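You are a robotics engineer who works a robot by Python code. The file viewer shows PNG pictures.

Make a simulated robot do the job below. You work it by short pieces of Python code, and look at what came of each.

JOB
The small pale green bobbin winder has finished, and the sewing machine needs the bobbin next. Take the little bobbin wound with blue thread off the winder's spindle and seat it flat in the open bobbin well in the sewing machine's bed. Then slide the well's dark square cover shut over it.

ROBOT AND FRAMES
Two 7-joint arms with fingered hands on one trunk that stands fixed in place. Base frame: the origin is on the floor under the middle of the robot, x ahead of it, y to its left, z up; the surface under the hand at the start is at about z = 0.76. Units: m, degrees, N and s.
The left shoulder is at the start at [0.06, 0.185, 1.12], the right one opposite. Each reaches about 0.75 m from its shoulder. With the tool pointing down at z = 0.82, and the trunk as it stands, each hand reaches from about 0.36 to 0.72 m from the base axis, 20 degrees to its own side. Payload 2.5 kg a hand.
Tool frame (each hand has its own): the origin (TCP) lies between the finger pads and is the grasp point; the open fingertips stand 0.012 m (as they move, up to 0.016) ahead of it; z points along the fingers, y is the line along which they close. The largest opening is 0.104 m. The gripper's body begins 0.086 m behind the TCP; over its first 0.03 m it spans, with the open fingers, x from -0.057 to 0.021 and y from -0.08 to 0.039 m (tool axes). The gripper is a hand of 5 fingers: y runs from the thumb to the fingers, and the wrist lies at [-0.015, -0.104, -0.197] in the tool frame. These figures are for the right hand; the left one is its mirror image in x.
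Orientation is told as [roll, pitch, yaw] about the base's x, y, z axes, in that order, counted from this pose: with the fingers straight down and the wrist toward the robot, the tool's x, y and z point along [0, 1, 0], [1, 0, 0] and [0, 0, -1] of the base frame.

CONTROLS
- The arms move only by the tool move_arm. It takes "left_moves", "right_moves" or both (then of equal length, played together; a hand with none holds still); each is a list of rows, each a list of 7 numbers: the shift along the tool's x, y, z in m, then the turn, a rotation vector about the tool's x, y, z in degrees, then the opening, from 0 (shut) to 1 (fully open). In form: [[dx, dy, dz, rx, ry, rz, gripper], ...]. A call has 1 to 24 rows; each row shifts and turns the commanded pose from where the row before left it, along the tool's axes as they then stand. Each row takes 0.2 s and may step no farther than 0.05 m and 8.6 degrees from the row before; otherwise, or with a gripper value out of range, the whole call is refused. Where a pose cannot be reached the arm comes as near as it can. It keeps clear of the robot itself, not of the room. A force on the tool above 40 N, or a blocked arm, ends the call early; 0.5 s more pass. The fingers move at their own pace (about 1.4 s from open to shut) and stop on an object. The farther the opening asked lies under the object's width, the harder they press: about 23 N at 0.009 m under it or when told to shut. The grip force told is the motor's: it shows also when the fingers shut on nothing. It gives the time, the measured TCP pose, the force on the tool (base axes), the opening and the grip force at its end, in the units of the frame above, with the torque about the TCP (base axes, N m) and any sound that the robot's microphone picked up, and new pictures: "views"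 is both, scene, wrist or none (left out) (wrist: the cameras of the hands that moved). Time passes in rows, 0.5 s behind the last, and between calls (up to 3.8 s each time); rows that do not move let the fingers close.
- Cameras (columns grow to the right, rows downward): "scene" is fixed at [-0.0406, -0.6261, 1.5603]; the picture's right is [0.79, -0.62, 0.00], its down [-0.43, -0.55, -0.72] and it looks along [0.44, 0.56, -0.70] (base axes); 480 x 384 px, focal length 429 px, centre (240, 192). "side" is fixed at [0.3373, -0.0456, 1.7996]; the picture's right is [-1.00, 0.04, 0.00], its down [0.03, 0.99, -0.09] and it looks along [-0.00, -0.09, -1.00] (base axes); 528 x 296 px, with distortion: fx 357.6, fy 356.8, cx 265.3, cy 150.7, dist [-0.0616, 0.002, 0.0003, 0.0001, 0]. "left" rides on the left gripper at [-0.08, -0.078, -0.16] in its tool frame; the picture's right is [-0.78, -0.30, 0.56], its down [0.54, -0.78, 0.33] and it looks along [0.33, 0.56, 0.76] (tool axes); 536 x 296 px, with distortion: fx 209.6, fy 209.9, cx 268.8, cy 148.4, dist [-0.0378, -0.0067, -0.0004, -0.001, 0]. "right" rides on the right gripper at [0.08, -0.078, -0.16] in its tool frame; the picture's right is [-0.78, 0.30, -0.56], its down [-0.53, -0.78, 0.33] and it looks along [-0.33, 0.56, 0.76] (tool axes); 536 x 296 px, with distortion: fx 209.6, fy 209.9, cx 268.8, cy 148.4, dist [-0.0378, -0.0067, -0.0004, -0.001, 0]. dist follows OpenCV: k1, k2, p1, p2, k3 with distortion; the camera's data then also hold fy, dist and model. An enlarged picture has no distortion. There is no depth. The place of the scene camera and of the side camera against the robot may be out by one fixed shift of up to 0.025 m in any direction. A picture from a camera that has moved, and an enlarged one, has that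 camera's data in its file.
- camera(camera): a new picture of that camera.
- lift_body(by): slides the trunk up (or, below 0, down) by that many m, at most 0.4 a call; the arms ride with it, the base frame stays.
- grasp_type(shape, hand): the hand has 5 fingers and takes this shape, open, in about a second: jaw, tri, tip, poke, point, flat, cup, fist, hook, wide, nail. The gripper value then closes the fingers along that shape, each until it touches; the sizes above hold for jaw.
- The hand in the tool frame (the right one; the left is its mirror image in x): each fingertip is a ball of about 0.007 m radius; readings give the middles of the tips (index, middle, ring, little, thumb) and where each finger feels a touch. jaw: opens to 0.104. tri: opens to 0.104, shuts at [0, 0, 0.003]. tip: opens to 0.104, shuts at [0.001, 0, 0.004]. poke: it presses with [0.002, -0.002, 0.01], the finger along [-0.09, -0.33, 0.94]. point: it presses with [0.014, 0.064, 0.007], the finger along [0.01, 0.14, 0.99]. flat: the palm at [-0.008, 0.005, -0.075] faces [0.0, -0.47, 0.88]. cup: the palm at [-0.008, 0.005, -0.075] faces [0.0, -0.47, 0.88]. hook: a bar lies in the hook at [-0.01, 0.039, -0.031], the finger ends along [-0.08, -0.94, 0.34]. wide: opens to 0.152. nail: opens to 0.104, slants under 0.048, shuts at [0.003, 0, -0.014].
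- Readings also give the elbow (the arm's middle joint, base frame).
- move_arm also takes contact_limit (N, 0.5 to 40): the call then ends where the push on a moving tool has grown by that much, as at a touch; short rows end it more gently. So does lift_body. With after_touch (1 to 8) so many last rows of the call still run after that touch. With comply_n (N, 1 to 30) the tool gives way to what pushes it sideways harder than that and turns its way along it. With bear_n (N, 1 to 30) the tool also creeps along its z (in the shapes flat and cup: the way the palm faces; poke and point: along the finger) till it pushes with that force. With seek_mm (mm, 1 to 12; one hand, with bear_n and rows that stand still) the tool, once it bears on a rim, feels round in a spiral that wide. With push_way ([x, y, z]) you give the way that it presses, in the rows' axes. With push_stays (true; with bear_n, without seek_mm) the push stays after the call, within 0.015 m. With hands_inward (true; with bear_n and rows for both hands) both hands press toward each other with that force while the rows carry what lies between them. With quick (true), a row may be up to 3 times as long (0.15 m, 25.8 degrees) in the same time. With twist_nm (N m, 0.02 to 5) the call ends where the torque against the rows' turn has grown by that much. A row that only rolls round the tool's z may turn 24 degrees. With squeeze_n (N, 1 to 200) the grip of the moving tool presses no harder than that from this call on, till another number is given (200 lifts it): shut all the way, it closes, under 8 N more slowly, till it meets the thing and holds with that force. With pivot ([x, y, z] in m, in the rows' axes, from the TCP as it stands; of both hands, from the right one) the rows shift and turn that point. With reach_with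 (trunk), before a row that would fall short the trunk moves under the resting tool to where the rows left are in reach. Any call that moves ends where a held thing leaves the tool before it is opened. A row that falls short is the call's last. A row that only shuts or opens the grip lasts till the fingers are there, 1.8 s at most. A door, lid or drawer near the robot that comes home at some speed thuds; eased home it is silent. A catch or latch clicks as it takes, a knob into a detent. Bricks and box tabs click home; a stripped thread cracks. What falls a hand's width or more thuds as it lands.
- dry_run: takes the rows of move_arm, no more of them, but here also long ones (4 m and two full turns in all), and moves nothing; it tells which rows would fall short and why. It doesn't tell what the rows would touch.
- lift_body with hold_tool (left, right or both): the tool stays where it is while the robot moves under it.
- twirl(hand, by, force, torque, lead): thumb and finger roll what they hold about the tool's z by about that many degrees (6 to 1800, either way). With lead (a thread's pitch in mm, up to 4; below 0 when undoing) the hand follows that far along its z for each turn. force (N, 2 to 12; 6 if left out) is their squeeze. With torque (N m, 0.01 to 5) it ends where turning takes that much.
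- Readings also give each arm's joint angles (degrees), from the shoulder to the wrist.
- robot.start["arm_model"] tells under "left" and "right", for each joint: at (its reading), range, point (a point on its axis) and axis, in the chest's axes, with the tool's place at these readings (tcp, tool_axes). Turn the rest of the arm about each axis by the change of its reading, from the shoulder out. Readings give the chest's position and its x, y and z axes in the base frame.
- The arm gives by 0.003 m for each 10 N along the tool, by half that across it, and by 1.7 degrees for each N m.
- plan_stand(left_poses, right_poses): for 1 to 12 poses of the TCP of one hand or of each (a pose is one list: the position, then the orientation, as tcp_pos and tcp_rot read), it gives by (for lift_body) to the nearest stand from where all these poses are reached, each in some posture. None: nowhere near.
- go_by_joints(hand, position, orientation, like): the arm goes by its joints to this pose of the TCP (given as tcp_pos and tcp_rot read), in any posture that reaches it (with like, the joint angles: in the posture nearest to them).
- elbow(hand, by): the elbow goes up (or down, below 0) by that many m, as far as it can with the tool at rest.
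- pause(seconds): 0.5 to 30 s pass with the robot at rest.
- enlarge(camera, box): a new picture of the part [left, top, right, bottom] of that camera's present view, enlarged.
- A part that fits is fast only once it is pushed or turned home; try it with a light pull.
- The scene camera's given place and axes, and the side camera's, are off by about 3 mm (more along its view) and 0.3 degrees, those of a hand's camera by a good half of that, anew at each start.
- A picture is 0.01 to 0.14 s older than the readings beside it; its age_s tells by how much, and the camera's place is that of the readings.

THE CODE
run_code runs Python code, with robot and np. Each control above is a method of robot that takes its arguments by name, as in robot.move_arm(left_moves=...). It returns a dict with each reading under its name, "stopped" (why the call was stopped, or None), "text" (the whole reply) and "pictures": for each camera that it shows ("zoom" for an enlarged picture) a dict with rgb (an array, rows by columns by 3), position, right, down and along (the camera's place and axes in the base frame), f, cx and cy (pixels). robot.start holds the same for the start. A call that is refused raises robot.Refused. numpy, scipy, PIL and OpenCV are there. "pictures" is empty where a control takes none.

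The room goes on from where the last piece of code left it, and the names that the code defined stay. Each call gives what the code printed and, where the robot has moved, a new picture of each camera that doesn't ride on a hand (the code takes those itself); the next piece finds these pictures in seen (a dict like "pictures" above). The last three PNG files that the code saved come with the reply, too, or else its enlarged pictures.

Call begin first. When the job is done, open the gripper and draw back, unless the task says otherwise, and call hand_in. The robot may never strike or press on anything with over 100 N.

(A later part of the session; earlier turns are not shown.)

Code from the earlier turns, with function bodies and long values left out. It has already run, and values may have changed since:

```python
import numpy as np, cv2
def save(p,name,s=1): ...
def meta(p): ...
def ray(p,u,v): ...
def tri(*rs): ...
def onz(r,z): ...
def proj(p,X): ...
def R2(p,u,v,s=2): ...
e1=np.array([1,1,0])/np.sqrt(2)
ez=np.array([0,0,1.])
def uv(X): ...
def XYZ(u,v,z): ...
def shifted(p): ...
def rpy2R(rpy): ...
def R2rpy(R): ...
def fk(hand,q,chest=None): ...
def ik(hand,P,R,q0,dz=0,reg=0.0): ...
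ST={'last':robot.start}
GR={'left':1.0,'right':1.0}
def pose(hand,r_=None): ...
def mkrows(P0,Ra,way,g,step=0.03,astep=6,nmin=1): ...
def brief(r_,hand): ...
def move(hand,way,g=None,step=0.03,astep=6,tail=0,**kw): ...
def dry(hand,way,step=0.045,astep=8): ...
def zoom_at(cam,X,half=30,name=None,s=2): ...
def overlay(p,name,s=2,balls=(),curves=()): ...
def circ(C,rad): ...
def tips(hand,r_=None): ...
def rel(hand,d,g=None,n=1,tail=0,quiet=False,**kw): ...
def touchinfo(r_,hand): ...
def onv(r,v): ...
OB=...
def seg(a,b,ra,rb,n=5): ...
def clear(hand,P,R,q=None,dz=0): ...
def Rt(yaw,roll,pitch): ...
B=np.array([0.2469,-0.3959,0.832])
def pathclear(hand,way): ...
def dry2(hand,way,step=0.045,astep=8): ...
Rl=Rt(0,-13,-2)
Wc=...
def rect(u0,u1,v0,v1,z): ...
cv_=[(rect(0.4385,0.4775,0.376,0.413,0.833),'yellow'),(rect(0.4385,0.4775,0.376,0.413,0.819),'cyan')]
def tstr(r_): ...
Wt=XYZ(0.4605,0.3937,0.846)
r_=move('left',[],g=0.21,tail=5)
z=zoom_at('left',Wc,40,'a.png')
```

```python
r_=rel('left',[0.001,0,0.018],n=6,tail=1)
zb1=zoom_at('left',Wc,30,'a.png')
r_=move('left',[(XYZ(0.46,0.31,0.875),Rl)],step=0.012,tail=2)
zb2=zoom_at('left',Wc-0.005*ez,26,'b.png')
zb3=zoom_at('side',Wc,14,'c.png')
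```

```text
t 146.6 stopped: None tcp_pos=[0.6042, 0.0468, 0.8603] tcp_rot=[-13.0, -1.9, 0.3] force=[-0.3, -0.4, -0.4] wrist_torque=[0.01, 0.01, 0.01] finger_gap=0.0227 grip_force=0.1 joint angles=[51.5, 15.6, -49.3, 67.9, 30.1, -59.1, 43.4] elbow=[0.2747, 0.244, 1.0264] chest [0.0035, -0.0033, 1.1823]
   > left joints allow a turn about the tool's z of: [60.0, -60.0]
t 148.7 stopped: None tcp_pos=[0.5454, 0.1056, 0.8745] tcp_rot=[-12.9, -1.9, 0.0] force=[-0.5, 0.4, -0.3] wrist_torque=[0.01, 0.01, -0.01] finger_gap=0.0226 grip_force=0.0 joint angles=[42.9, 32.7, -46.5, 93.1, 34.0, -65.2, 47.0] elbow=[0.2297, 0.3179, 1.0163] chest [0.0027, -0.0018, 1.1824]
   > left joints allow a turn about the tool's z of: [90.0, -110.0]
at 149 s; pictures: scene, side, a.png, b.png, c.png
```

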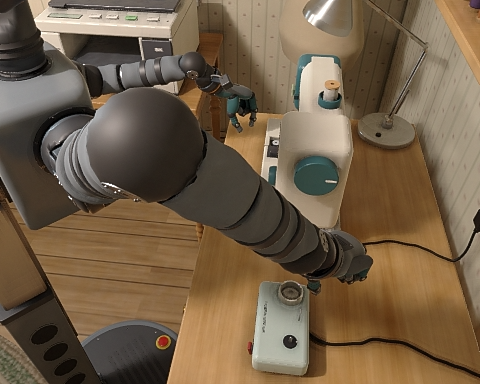

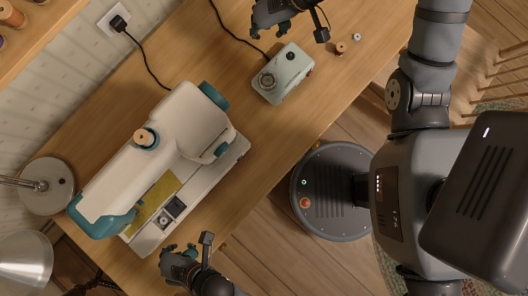

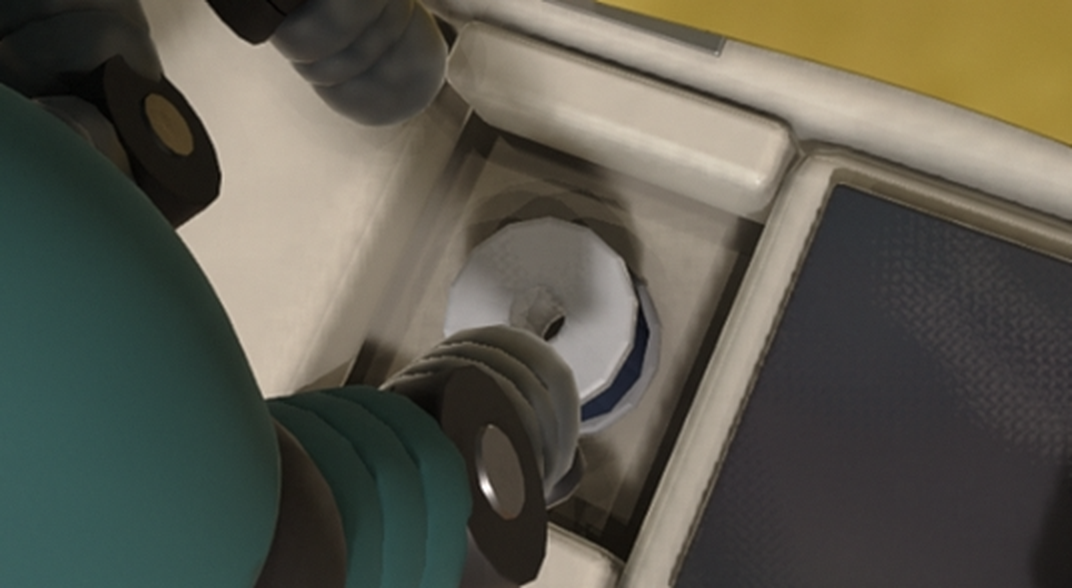

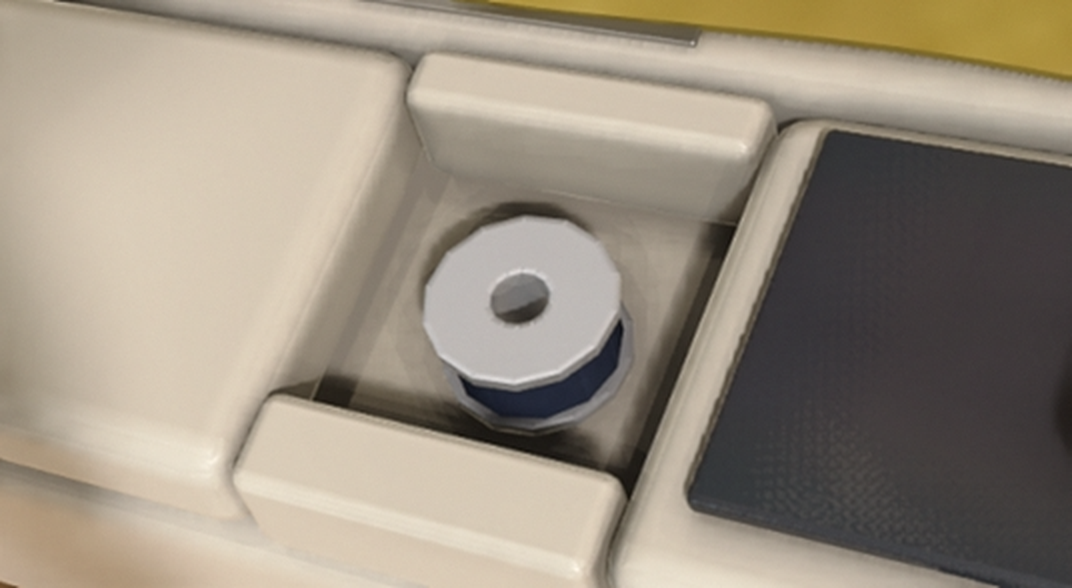

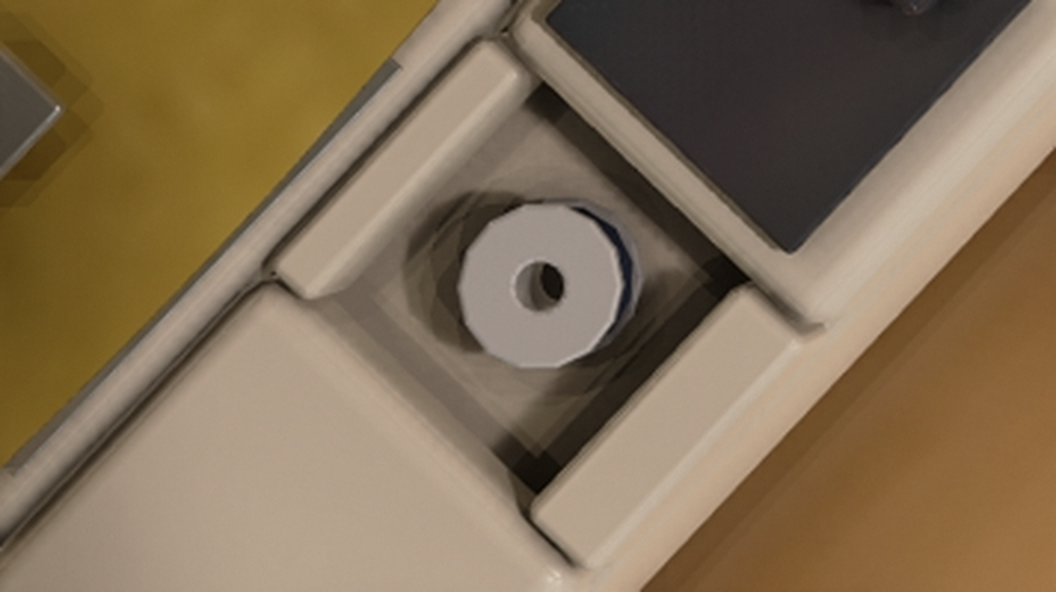

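```python
x,e=tri(R2(zb1,541,312),R2(zb2,521,297),R2(zb3,540,286)); print('bobbin top',uv(x),e)
x,e=tri(R2(zb1,836,185),R2(zb2,829,131),R2(zb3,546,20)); print('cover corner',uv(x),e)
Rp=Rt(0,-10,-22)
r_=move('left',[(XYZ(0.42,0.31,0.885),Rp)],step=0.012,astep=4,tail=1)
r_=robot.grasp_type(shape='poke',hand='left'); ST['last']=r_; GR['left']=1.0; brief(r_,'left'); print(r_['left_fingertips'])
l=robot.camera(camera='left')['pictures']['left']; save(l,'a.png',2)
z=zoom_at('scene',pose('left')[0]+0.04*ez,30,'b.png')
for u in [0.375,0.40,0.435]:
    print(u,clear('left',XYZ(u,0.393,0.847),Rp),clear('left',XYZ(u,0.393,0.868),Rp))
```

```text
bobbin top [0.4577 0.3944 0.83  ] [0.0013, 0.0002, 0.0011]
cover corner [0.4314 0.4164 0.8367] [0.0014, 0.0004, 0.0011]
t 150.6 stopped: None tcp_pos=[0.5155, 0.0783, 0.8863] tcp_rot=[-10.1, -21.7, 0.0] force=[-0.4, -0.2, -0.8] wrist_torque=[0.02, 0.0, 0.0] finger_gap=0.0226 grip_force=0.0 joint angles=[28.2, 33.5, -48.0, 111.3, 0.8, -60.3, 61.6] elbow=[0.1822, 0.3236, 0.9807] chest [0.0023, -0.0019, 1.1824]
   > left joints allow a turn about the tool's z of: [50.0, -100.0]
t 152.2 stopped: None tcp_pos=[0.516, 0.0787, 0.8862] tcp_rot=[-10.1, -21.7, 0.0] force=[-0.5, -0.2, 0.4] wrist_torque=[0.0, 0.03, -0.01] finger_gap=0.0 grip_force=0.2 joint angles=[28.2, 33.5, -48.0, 111.2, 0.8, -60.2, 61.6] elbow=[0.1803, 0.3227, 0.9844] chest [0.0022, -0.0019, 1.1824]
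[[-0.0014, 0.0059, 0.0053], [0.0095, -0.0037, -0.0421], [0.0252, -0.0067, -0.052], [0.0396, -0.0087, -0.0551], [-0.0101, -0.0006, -0.0372]]
0.375 ('base', np.float64(-0.007)) ('base', np.float64(0.014))
0.4 ('base', np.float64(-0.007)) ('base', np.float64(0.014))
0.435 ('base', np.float64(-0.007)) ('base', np.float64(0.014))
at 152 s; pictures: scene, side, a.png, b.png
```

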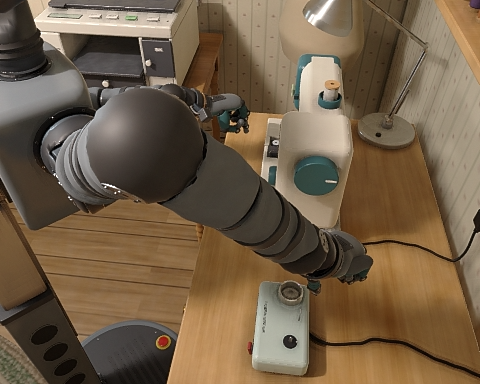

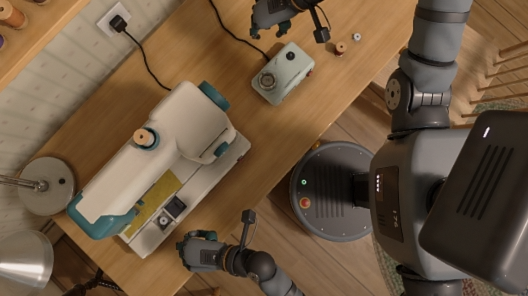

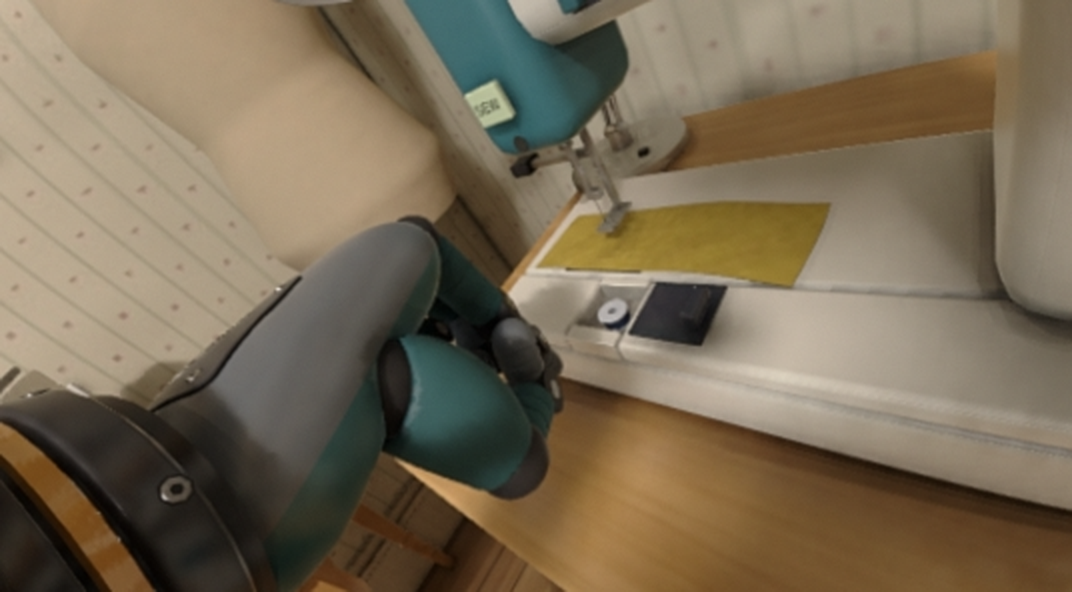

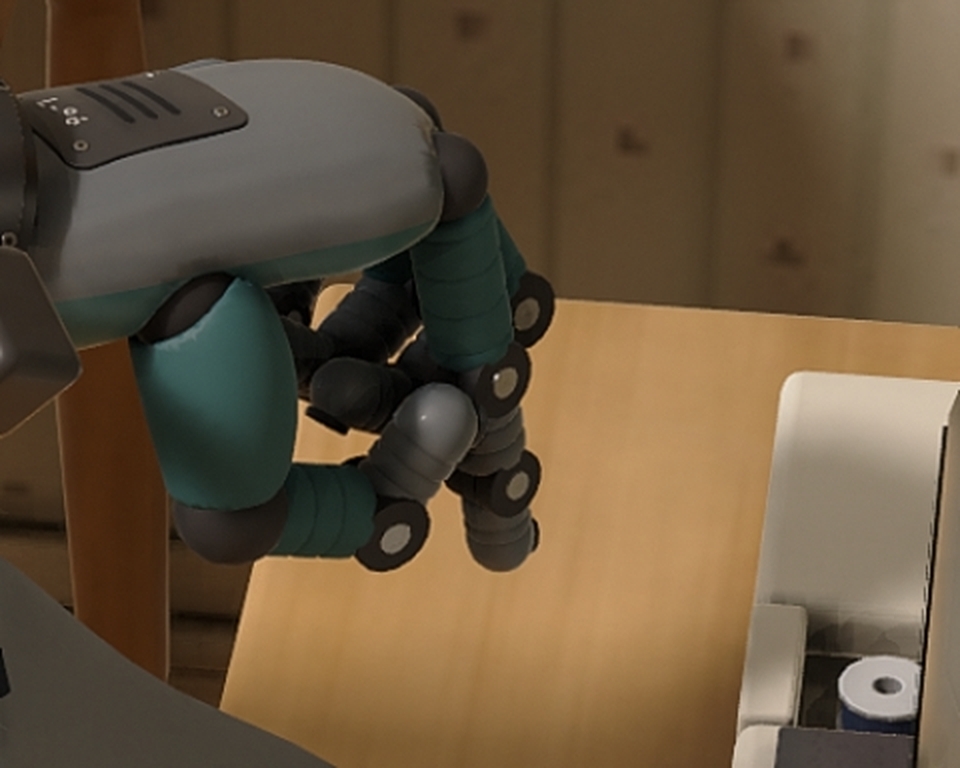

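```python
r_=move('left',[],g=1.0,tail=3); print(r_['left_fingertips'][0])
off=np.array(r_['left_fingertips'][0])
def tipto(u,v,z): return XYZ(u,v,z)-Rp@off
OB2=OB.pop('base')
for u in [0.372,0.40,0.435]: print(u,clear('left',tipto(u,0.3935,0.844),Rp),clear('left',tipto(u,0.3935,0.866),Rp))
way=[(tipto(0.372,0.33,0.868),Rp),(tipto(0.372,0.3935,0.86),Rp),(tipto(0.372,0.3935,0.8438),Rp)]
t_=dry2('left',way+[(tipto(0.436,0.3935,0.8438),Rp)]); print(t_)
if 'every row' in t_[1]:
    r_=move('left',way[:1],step=0.012,tail=1)
    r_=move('left',way[1:2],step=0.005,tail=2,contact_limit=3)
    if not r_['stopped']: r_=move('left',way[2:],step=0.002,tail=3,contact_limit=2)
    T=tips('left'); print(uv(T[0]))
    z=zoom_at('side',T[0],25); overlay(z,'a.png',2,[(T[0],0.007)])
    z=zoom_at('left',T[0],40); overlay(z,'b.png',2,[(T[0],0.007)])
    z=zoom_at('scene',T[0],25); overlay(z,'c.png',2,[(T[0],0.007)])
```

```text
t 153.0 stopped: None tcp_pos=[0.515, 0.0795, 0.8851] tcp_rot=[-10.1, -21.7, 0.0] force=[-0.3, -0.2, -0.8] wrist_torque=[0.01, 0.03, 0.01] finger_gap=0.0 grip_force=0.1 joint angles=[28.3, 33.5, -48.0, 111.1, 0.9, -60.2, 61.6] elbow=[0.1803, 0.3227, 0.9844] chest [0.0023, -0.0019, 1.1824]
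   > left joints allow a turn about the tool's z of: [50.0, -100.0]
[-0.0015, 0.0011, 0.0033]
0.372 ('knob', np.float64(0.0323)) ('knob', np.float64(0.0371))
0.4 ('knob', np.float64(0.0352)) ('head', np.float64(0.0378))
0.435 ('head', np.float64(0.0299)) ('head', np.float64(0.0215))
(7, 'every row is in reach')
t 154.4 stopped: None tcp_pos=[0.4965, 0.0298, 0.8689] tcp_rot=[-9.8, -22.1, 0.1] force=[-0.3, 0.7, 0.3] wrist_torque=[0.02, 0.02, 0.03] finger_gap=0.0 grip_force=0.1 joint angles=[25.9, 25.6, -52.6, 110.4, -9.2, -64.4, 64.6] elbow=[0.1809, 0.2844, 0.96] chest [0.0032, -0.0028, 1.1818]
   > left joints allow a turn about the tool's z of: [60.0, -60.0]
t 157.7 stopped: None tcp_pos=[0.5378, -0.0119, 0.862] tcp_rot=[-9.9, -22.1, 0.1] force=[-0.6, -0.1, 0.9] wrist_torque=[-0.03, -0.01, -0.05] finger_gap=0.0 grip_force=0.1 joint angles=[32.2, 14.8, -53.6, 95.2, -10.2, -61.1, 63.5] elbow=[0.2102, 0.2372, 0.9658] chest [0.0035, -0.0029, 1.1818]
   > left joints allow a turn about the tool's z of: [60.0, -50.0]
t 160.1 stopped: None tcp_pos=[0.538, -0.0138, 0.8479] tcp_rot=[-10.3, -21.8, -0.3] force=[-0.6, -0.5, 0.3] wrist_torque=[0.01, 0.01, -0.03] finger_gap=0.0 grip_force=0.1 joint angles=[31.2, 14.4, -53.8, 92.6, -11.0, -58.0, 64.3] elbow=[0.208, 0.2365, 0.9577] chest [0.0035, -0.003, 1.1818]
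   > left joints allow a turn about the tool's z of: [60.0, -50.0]
[0.3695 0.3929 0.8454]
at 160 s; pictures: scene, side, a.png, b.png, c.png
```

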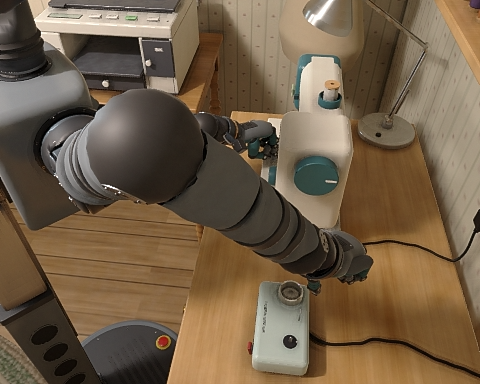

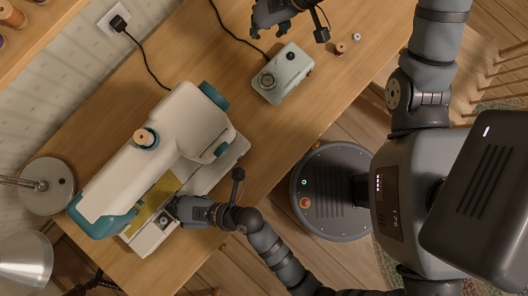

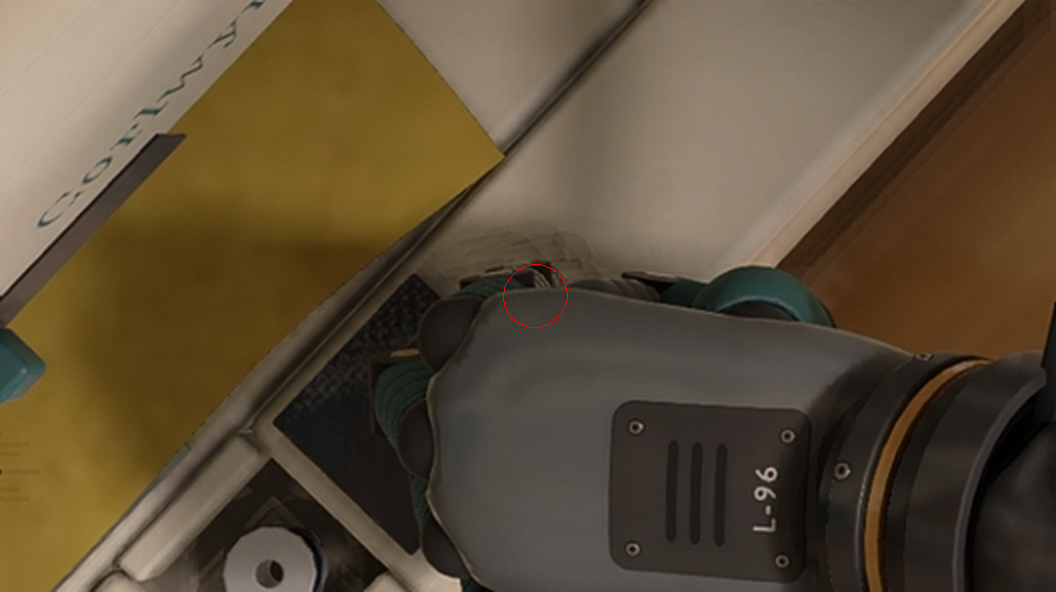

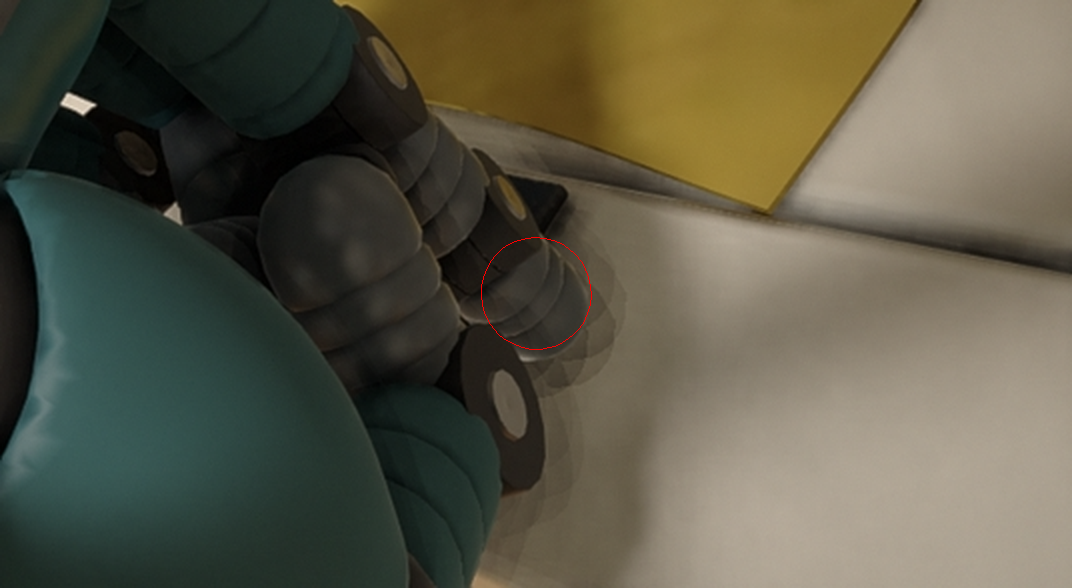

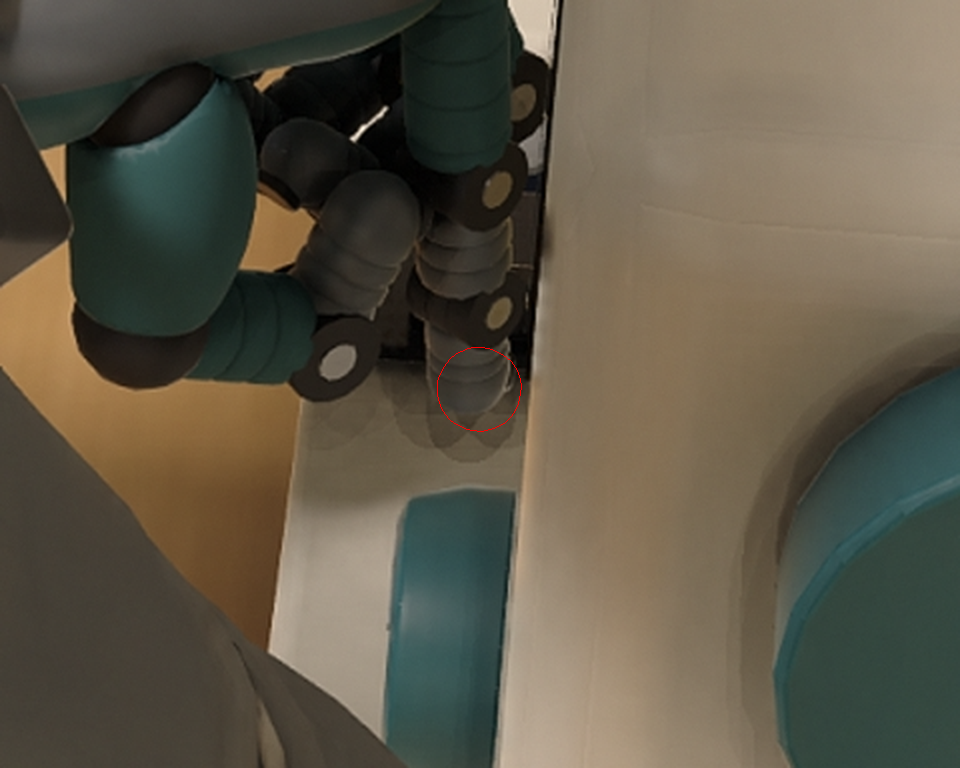

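```python
r_=move('left',[(tipto(0.379,0.3935,0.8435),Rp)],step=0.002,tail=2,contact_limit=3); print(uv(tips('left')[0]))
r_=move('left',[(tipto(0.405,0.3935,0.8435),Rp)],step=0.002,tail=3,contact_limit=6); T=tips('left'); print(uv(T[0]),r_.get('left_mean force'))
z=zoom_at('side',T[0]+0.02*e1,25,'a.png')
z=zoom_at('left',T[0],45,'b.png')
```

```text
t 161.7 stopped: None tcp_pos=[0.5444, -0.0084, 0.8466] tcp_rot=[-10.1, -22.1, -0.2] force=[-0.1, 1.0, 0.0] wrist_torque=[-0.03, 0.0, 0.0] finger_gap=0.0 grip_force=0.0 joint angles=[31.5, 14.6, -53.4, 91.3, -11.2, -56.7, 64.4] elbow=[0.2094, 0.2387, 0.9624] chest [0.0035, -0.003, 1.1818]
   > left joints allow a turn about the tool's z of: [60.0, -50.0]
[0.3779 0.3936 0.8441]
t 165.4 stopped: None tcp_pos=[0.5624, 0.0098, 0.8451] tcp_rot=[-10.0, -22.1, 0.2] force=[0.8, -0.1, -0.5] wrist_torque=[0.01, 0.0, 0.02] finger_gap=0.0 grip_force=0.1 joint angles=[33.9, 16.4, -52.8, 88.1, -8.0, -53.7, 63.9] elbow=[0.2217, 0.245, 0.969] chest [0.0036, -0.0028, 1.1823]
   > left joints allow a turn about the tool's z of: [50.0, -60.0]
[0.4032 0.3931 0.8426] [-0.46, -0.32, 0.39]
at 165 s; pictures: scene, side, a.png, b.png
```

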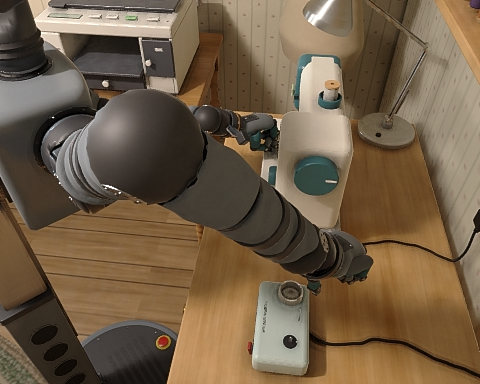

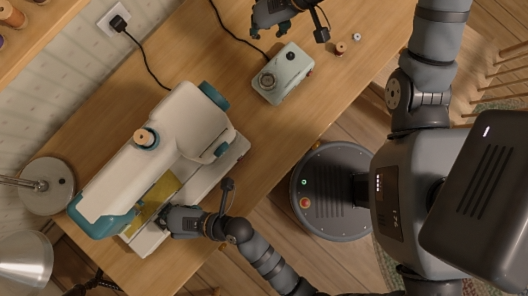

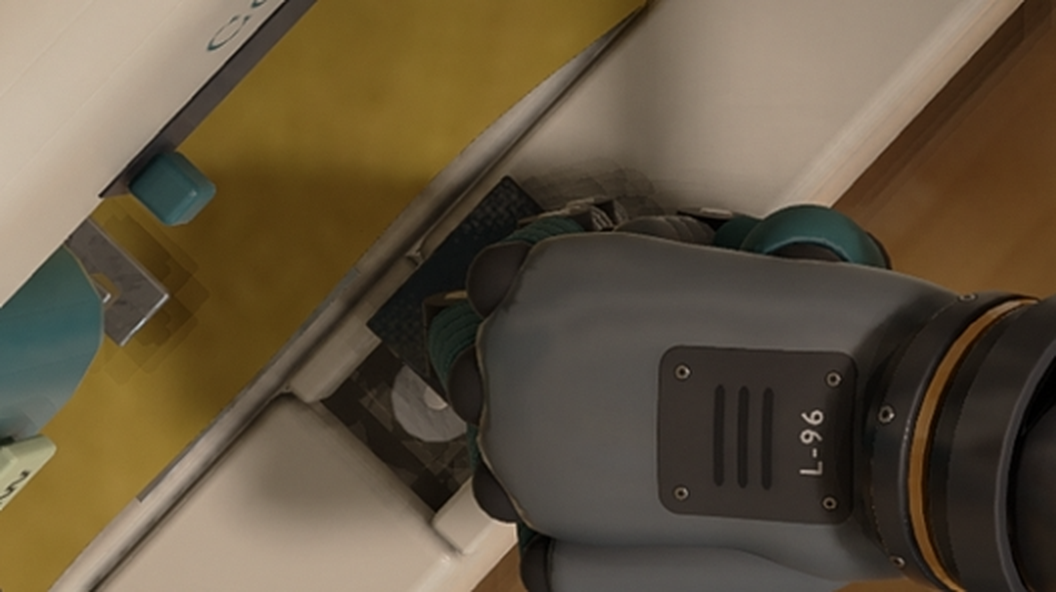

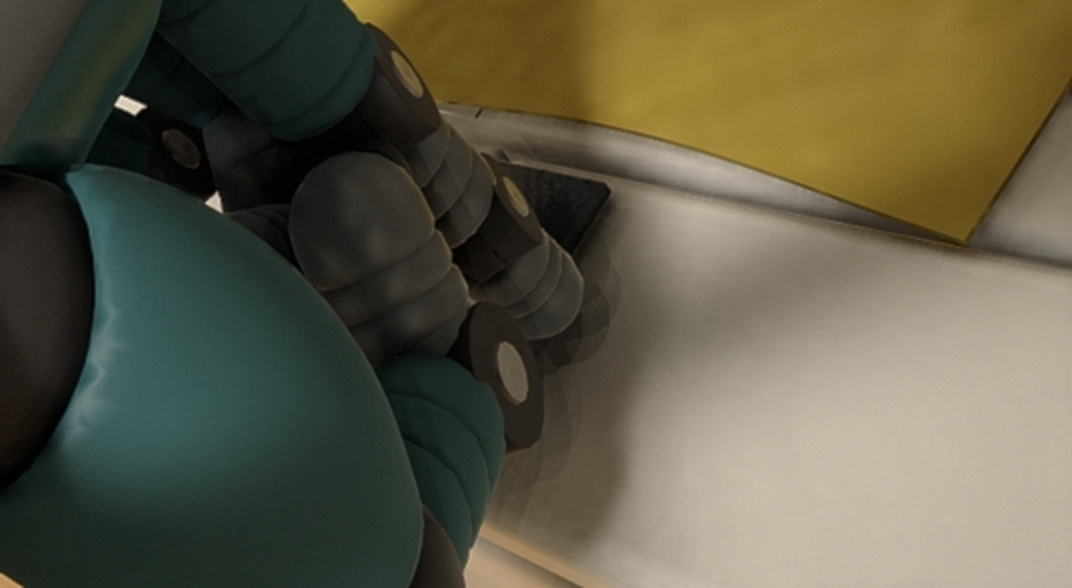

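```python
r_=move('left',[(tipto(0.423,0.3935,0.8435),Rp)],step=0.002,tail=2,contact_limit=4); print(uv(tips('left')[0]),r_.get('left_mean force'))
for i in range(16):
    if r_['stopped']: break
    r_=rel('left',0.0012*e1,tail=3,quiet=True,contact_limit=4)
    mf=np.array(r_.get('left_mean force') or r_['left_force']); print(uv(tips('left')[0]),uv(mf),tstr(r_),r_['stopped'])
    if -mf@e1>2.5: break
T=tips('left')
z=zoom_at('side',T[0]+0.02*e1,25,'a.png')
z=zoom_at('left',T[0],45,'b.png')
```

```text
t 168.0 stopped: None tcp_pos=[0.5752, 0.0233, 0.8462] tcp_rot=[-10.0, -22.1, 0.2] force=[-0.2, -0.4, -1.0] wrist_torque=[0.02, -0.01, 0.02] finger_gap=0.0 grip_force=0.0 joint angles=[35.1, 17.6, -52.0, 86.0, -5.7, -51.2, 62.6] elbow=[0.2212, 0.2515, 0.9762] chest [0.0036, -0.0029, 1.1822]
   > left_touch: [[0.0024, 0.0101, 0.0043], -, -, -, -]
   > left joints allow a turn about the tool's z of: [50.0, -70.0]
[0.4237 0.3951 0.8444] [-0.31, -0.2, -0.27]
[0.423  0.3932 0.8429] [0.     0.1697 0.23  ] [] None
[0.4243 0.3925 0.8447] [-0.1556  0.1414  0.06  ] [] None
[0.4254 0.3926 0.8437] [-0.0283 -0.3536 -0.23  ] [] None
[0.4277 0.3929 0.8452] [-0.3323  0.0495 -0.2   ] [] None
[0.4288 0.3922 0.8446] [-0.3606 -0.2333 -0.06  ] [[0.002, 0.0068, 0.003], None] None
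[0.428  0.3906 0.8427] [-0.2475  0.0919  0.02  ] [] None
[0.4296 0.3944 0.8441] [-0.3394  0.1131  0.02  ] [[0.002, 0.0069, 0.003], None] None
[0.4326 0.3931 0.8442] [-0.6152 -0.601  -0.02  ] [[0.0035, 0.008, 0.0031], None] None
[0.4335 0.3918 0.8435] [-1.5698 -0.2828 -0.3   ] [] None
[0.4335 0.3921 0.8433] [-1.9375  0.2828 -0.22  ] [[0.0029, 0.0064, 0.0012], None] None
[0.4317 0.3918 0.8439] [-4.4901 -0.8415  1.2   ] [[0.0019, 0.0051, 0.0019], None] None
at 180 s; pictures: scene, side, a.png, b.png
```

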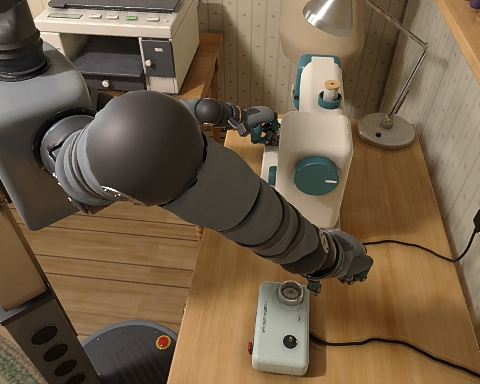

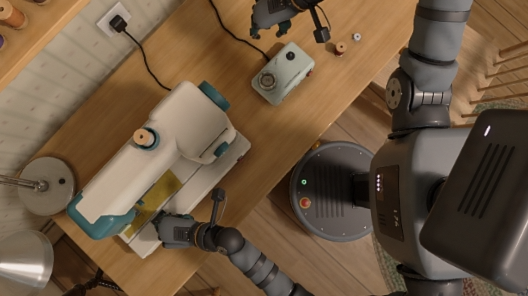

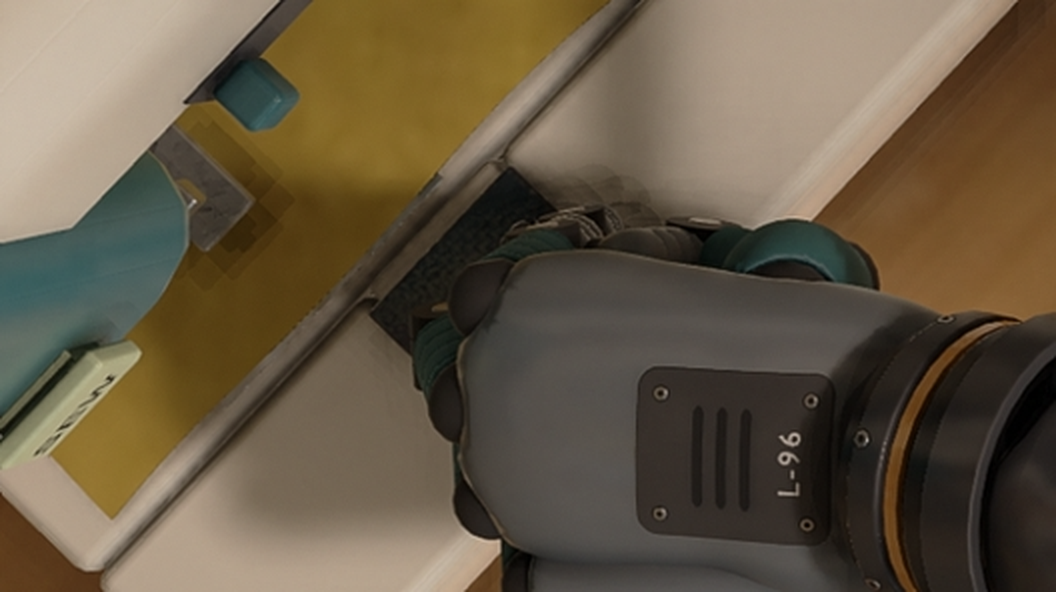

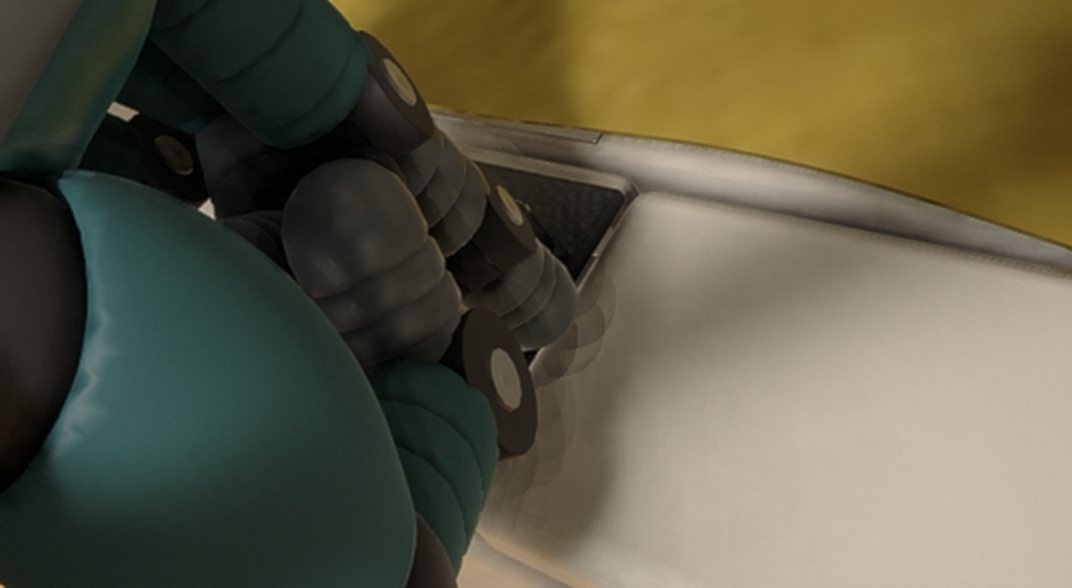

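```python
r_=rel('left',-0.012*e1,n=4,tail=1)
r_=move('left',[(tipto(0.418,0.385,0.868),Rp),(tipto(0.44,0.30,0.89),Rp)],step=0.01,tail=1)
r_=move('left',[(XYZ(0.47,0.28,0.91),Rt(0,-10,-8))],step=0.015,astep=4,tail=1)
r_=robot.grasp_type(shape='jaw',hand='left'); ST['last']=r_; GR['left']=1.0
zc1=zoom_at('left',Wc,28,'a.png')
zc2=zoom_at('side',Wc,14,'b.png')
s=robot.camera(camera='side')['pictures']['side']; save(s,'c.png',2.5)
```

```text
t 181.5 stopped: None tcp_pos=[0.5774, 0.0247, 0.8475] tcp_rot=[-10.0, -22.1, 0.4] force=[1.1, 0.3, -0.6] wrist_torque=[-0.02, 0.0, -0.02] finger_gap=0.0 grip_force=0.1 joint angles=[35.0, 17.6, -51.5, 85.8, -5.5, -51.0, 62.2] elbow=[0.2203, 0.2536, 0.9759] chest [0.0024, -0.0022, 1.1829]
   > left joints allow a turn about the tool's z of: [50.0, -70.0]
t 184.5 stopped: None tcp_pos=[0.5202, 0.1019, 0.8904] tcp_rot=[-10.0, -21.9, -0.3] force=[0.4, 0.1, -0.4] wrist_torque=[0.01, 0.0, 0.02] finger_gap=0.0 grip_force=0.0 joint angles=[28.3, 37.5, -46.3, 111.2, 4.4, -57.1, 60.5] elbow=[0.1794, 0.3368, 0.9915] chest [0.003, -0.0019, 1.183]
   > left joints allow a turn about the tool's z of: [50.0, -100.0]
t 185.9 stopped: None tcp_pos=[0.5321, 0.1345, 0.91] tcp_rot=[-9.6, -8.0, -0.2] force=[0.0, -0.5, 0.1] wrist_torque=[-0.01, -0.02, 0.0] finger_gap=0.0 grip_force=0.0 joint angles=[42.0, 41.0, -46.2, 105.0, 31.3, -66.6, 50.5] elbow=[0.2112, 0.351, 1.0365] chest [0.0037, -0.0017, 1.1815]
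   > left joints allow a turn about the tool's z of: [120.0, -140.0]
at 187 s; pictures: scene, side, a.png, b.png, c.png
```

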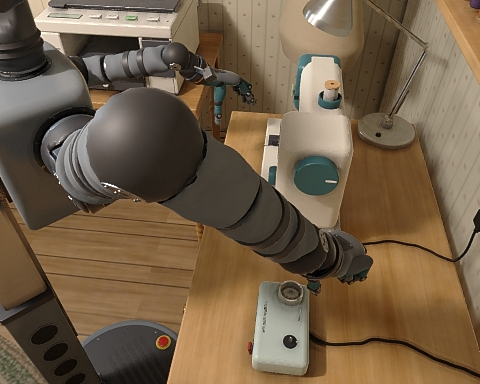

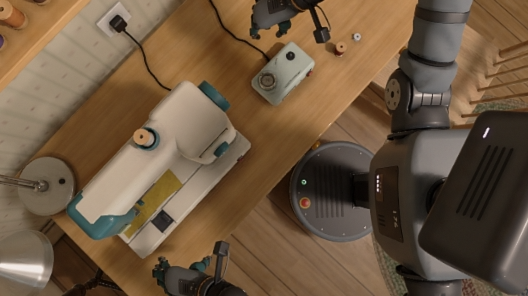

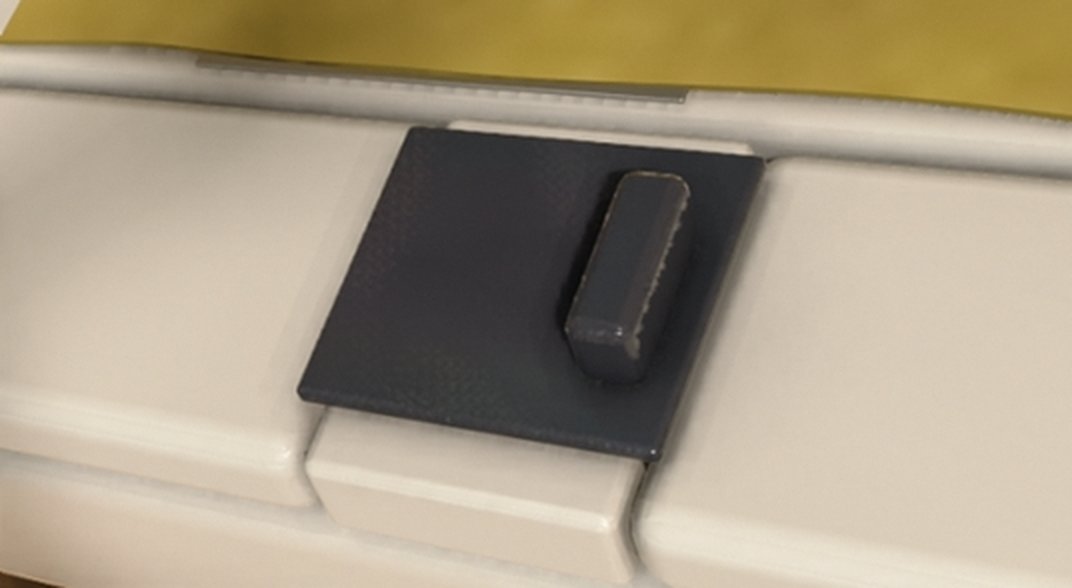

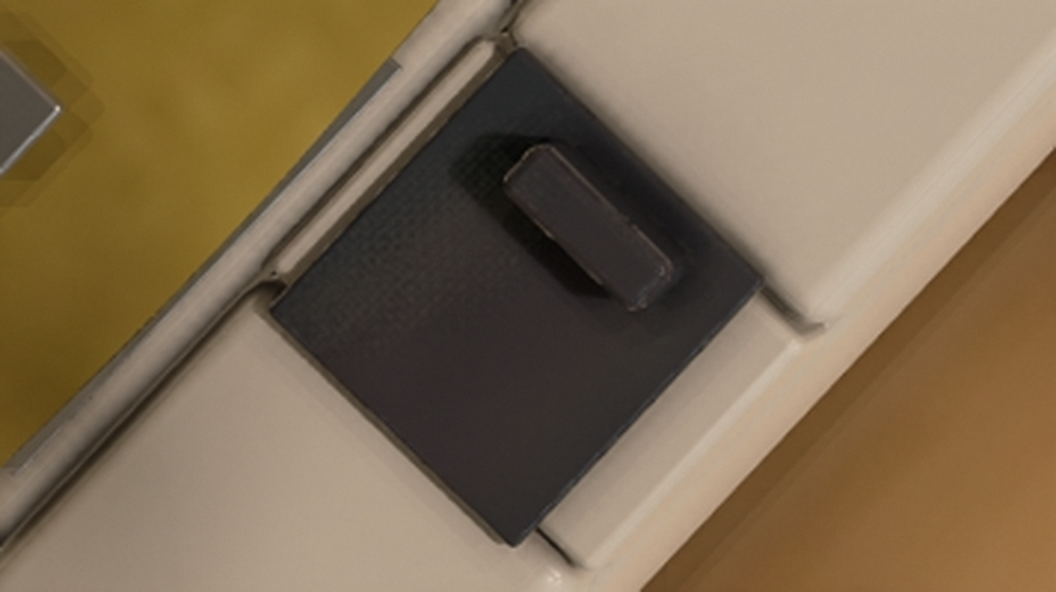

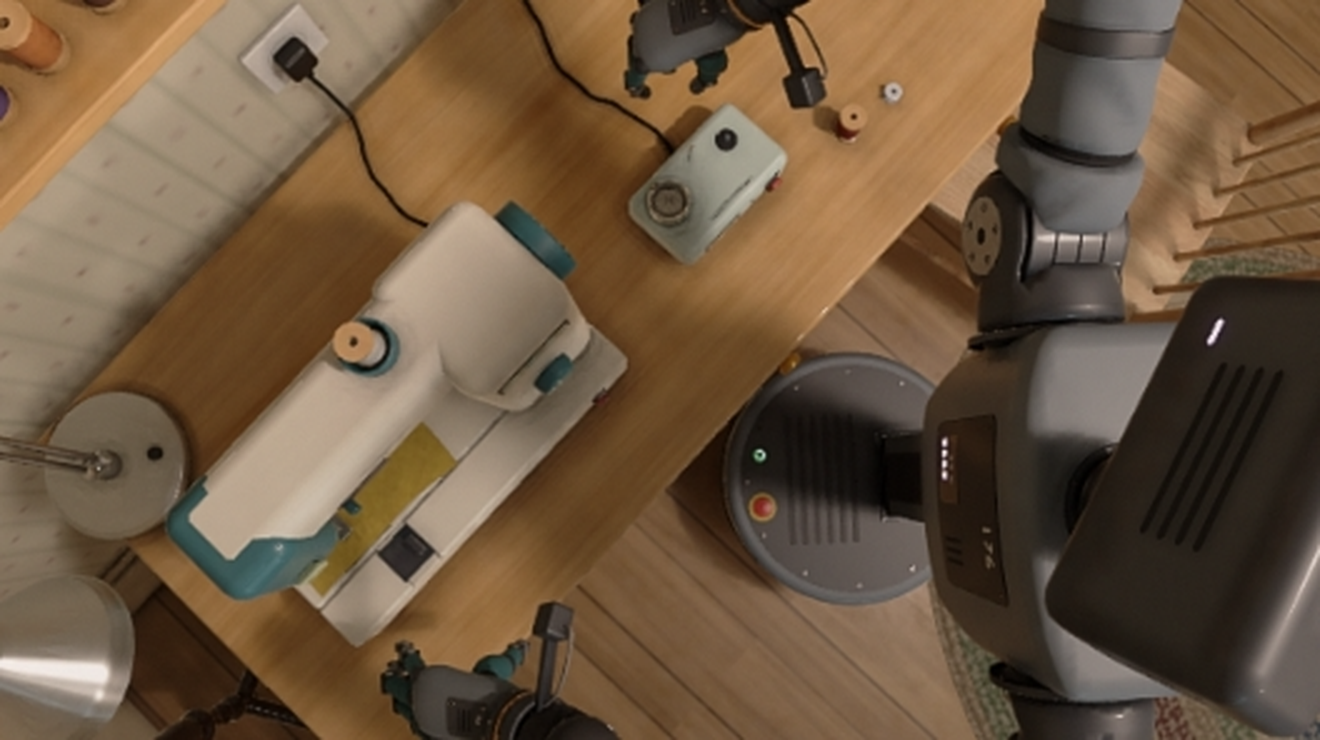

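```python
r_=move('left',[([0.47,0.20,1.00],Rt(0,0,-5))],g=1.0,step=0.02,astep=4,tail=1)
r_=robot.grasp_type(shape='jaw',hand='right'); ST['last']=r_; GR['right']=1.0; print(r_['right_finger_gap'],r_['left_finger_gap'],r_['right_tcp_pos'])
r_=robot.pause(seconds=2); ST['last']=r_; print(r_['left_force'],r_['right_force'])
zc3=zoom_at('side',Wc,14,'a.png')
print('cover leading corner now/before', uv(onz(R2(zc3,271,310),0.836)), uv(onz(R2(zb3,546,20),0.836)))
z=zoom_at('side',B,30,'b.png')
```

```text
t 188.9 stopped: None tcp_pos=[0.4702, 0.2, 1.001] tcp_rot=[-0.2, -4.8, 0.3] force=[0.1, -0.7, 0.6] wrist_torque=[0.03, -0.04, 0.03] finger_gap=0.0984 grip_force=0.1 joint angles=[49.5, 54.5, -39.0, 122.5, 45.3, -88.0, 48.7] elbow=[0.1971, 0.3982, 1.0858] chest [0.0035, -0.0014, 1.1815]
   > left joints allow a turn about the tool's z of: [200.0, -140.0]
0.0969 0.0984 [0.3107, -0.3987, 0.9581]
[-0.1, -0.4, -0.4] [-0.8, -0.1, 0.8]
cover leading corner now/before [0.4819 0.4176 0.836 ] [0.432  0.4176 0.836 ]
at 195 s; pictures: scene, side, a.png, b.png
```

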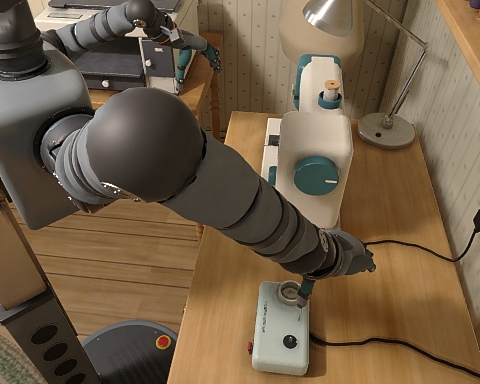

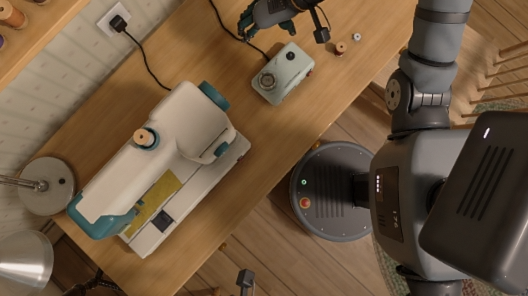

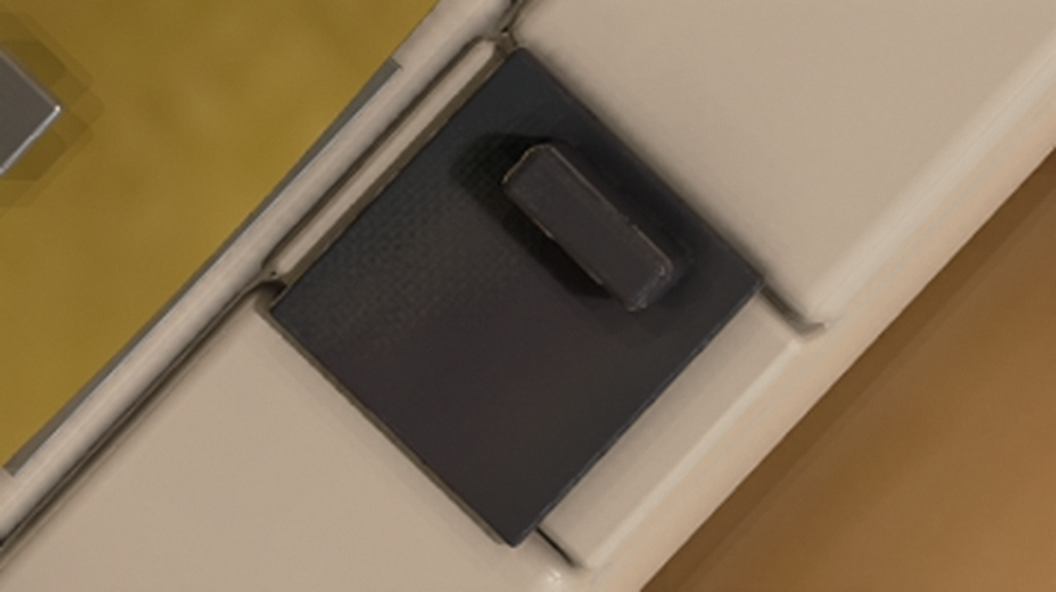

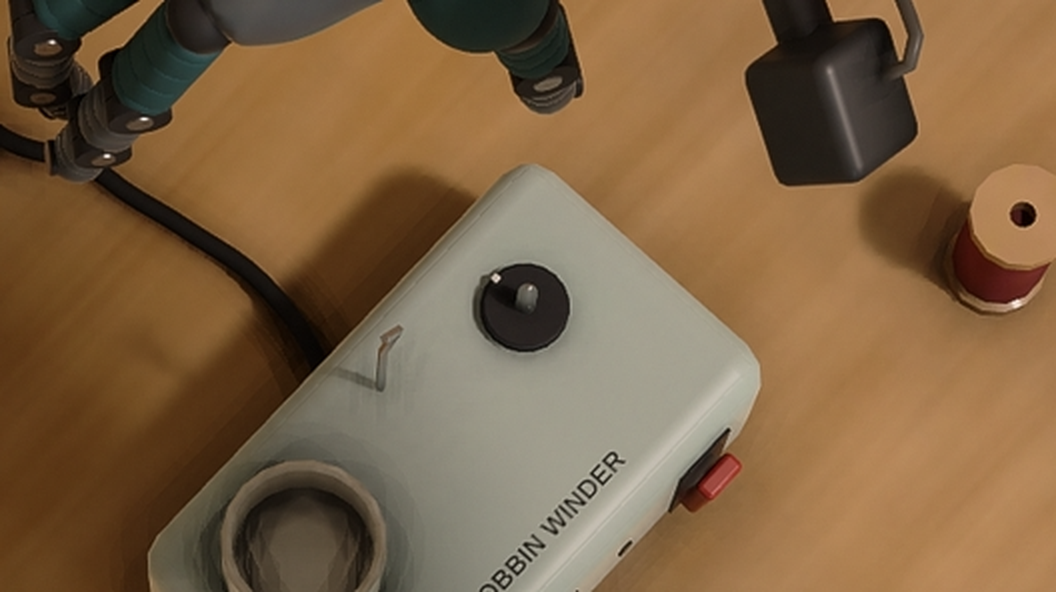

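Request:
hand_in()

```text
Handed in.
```

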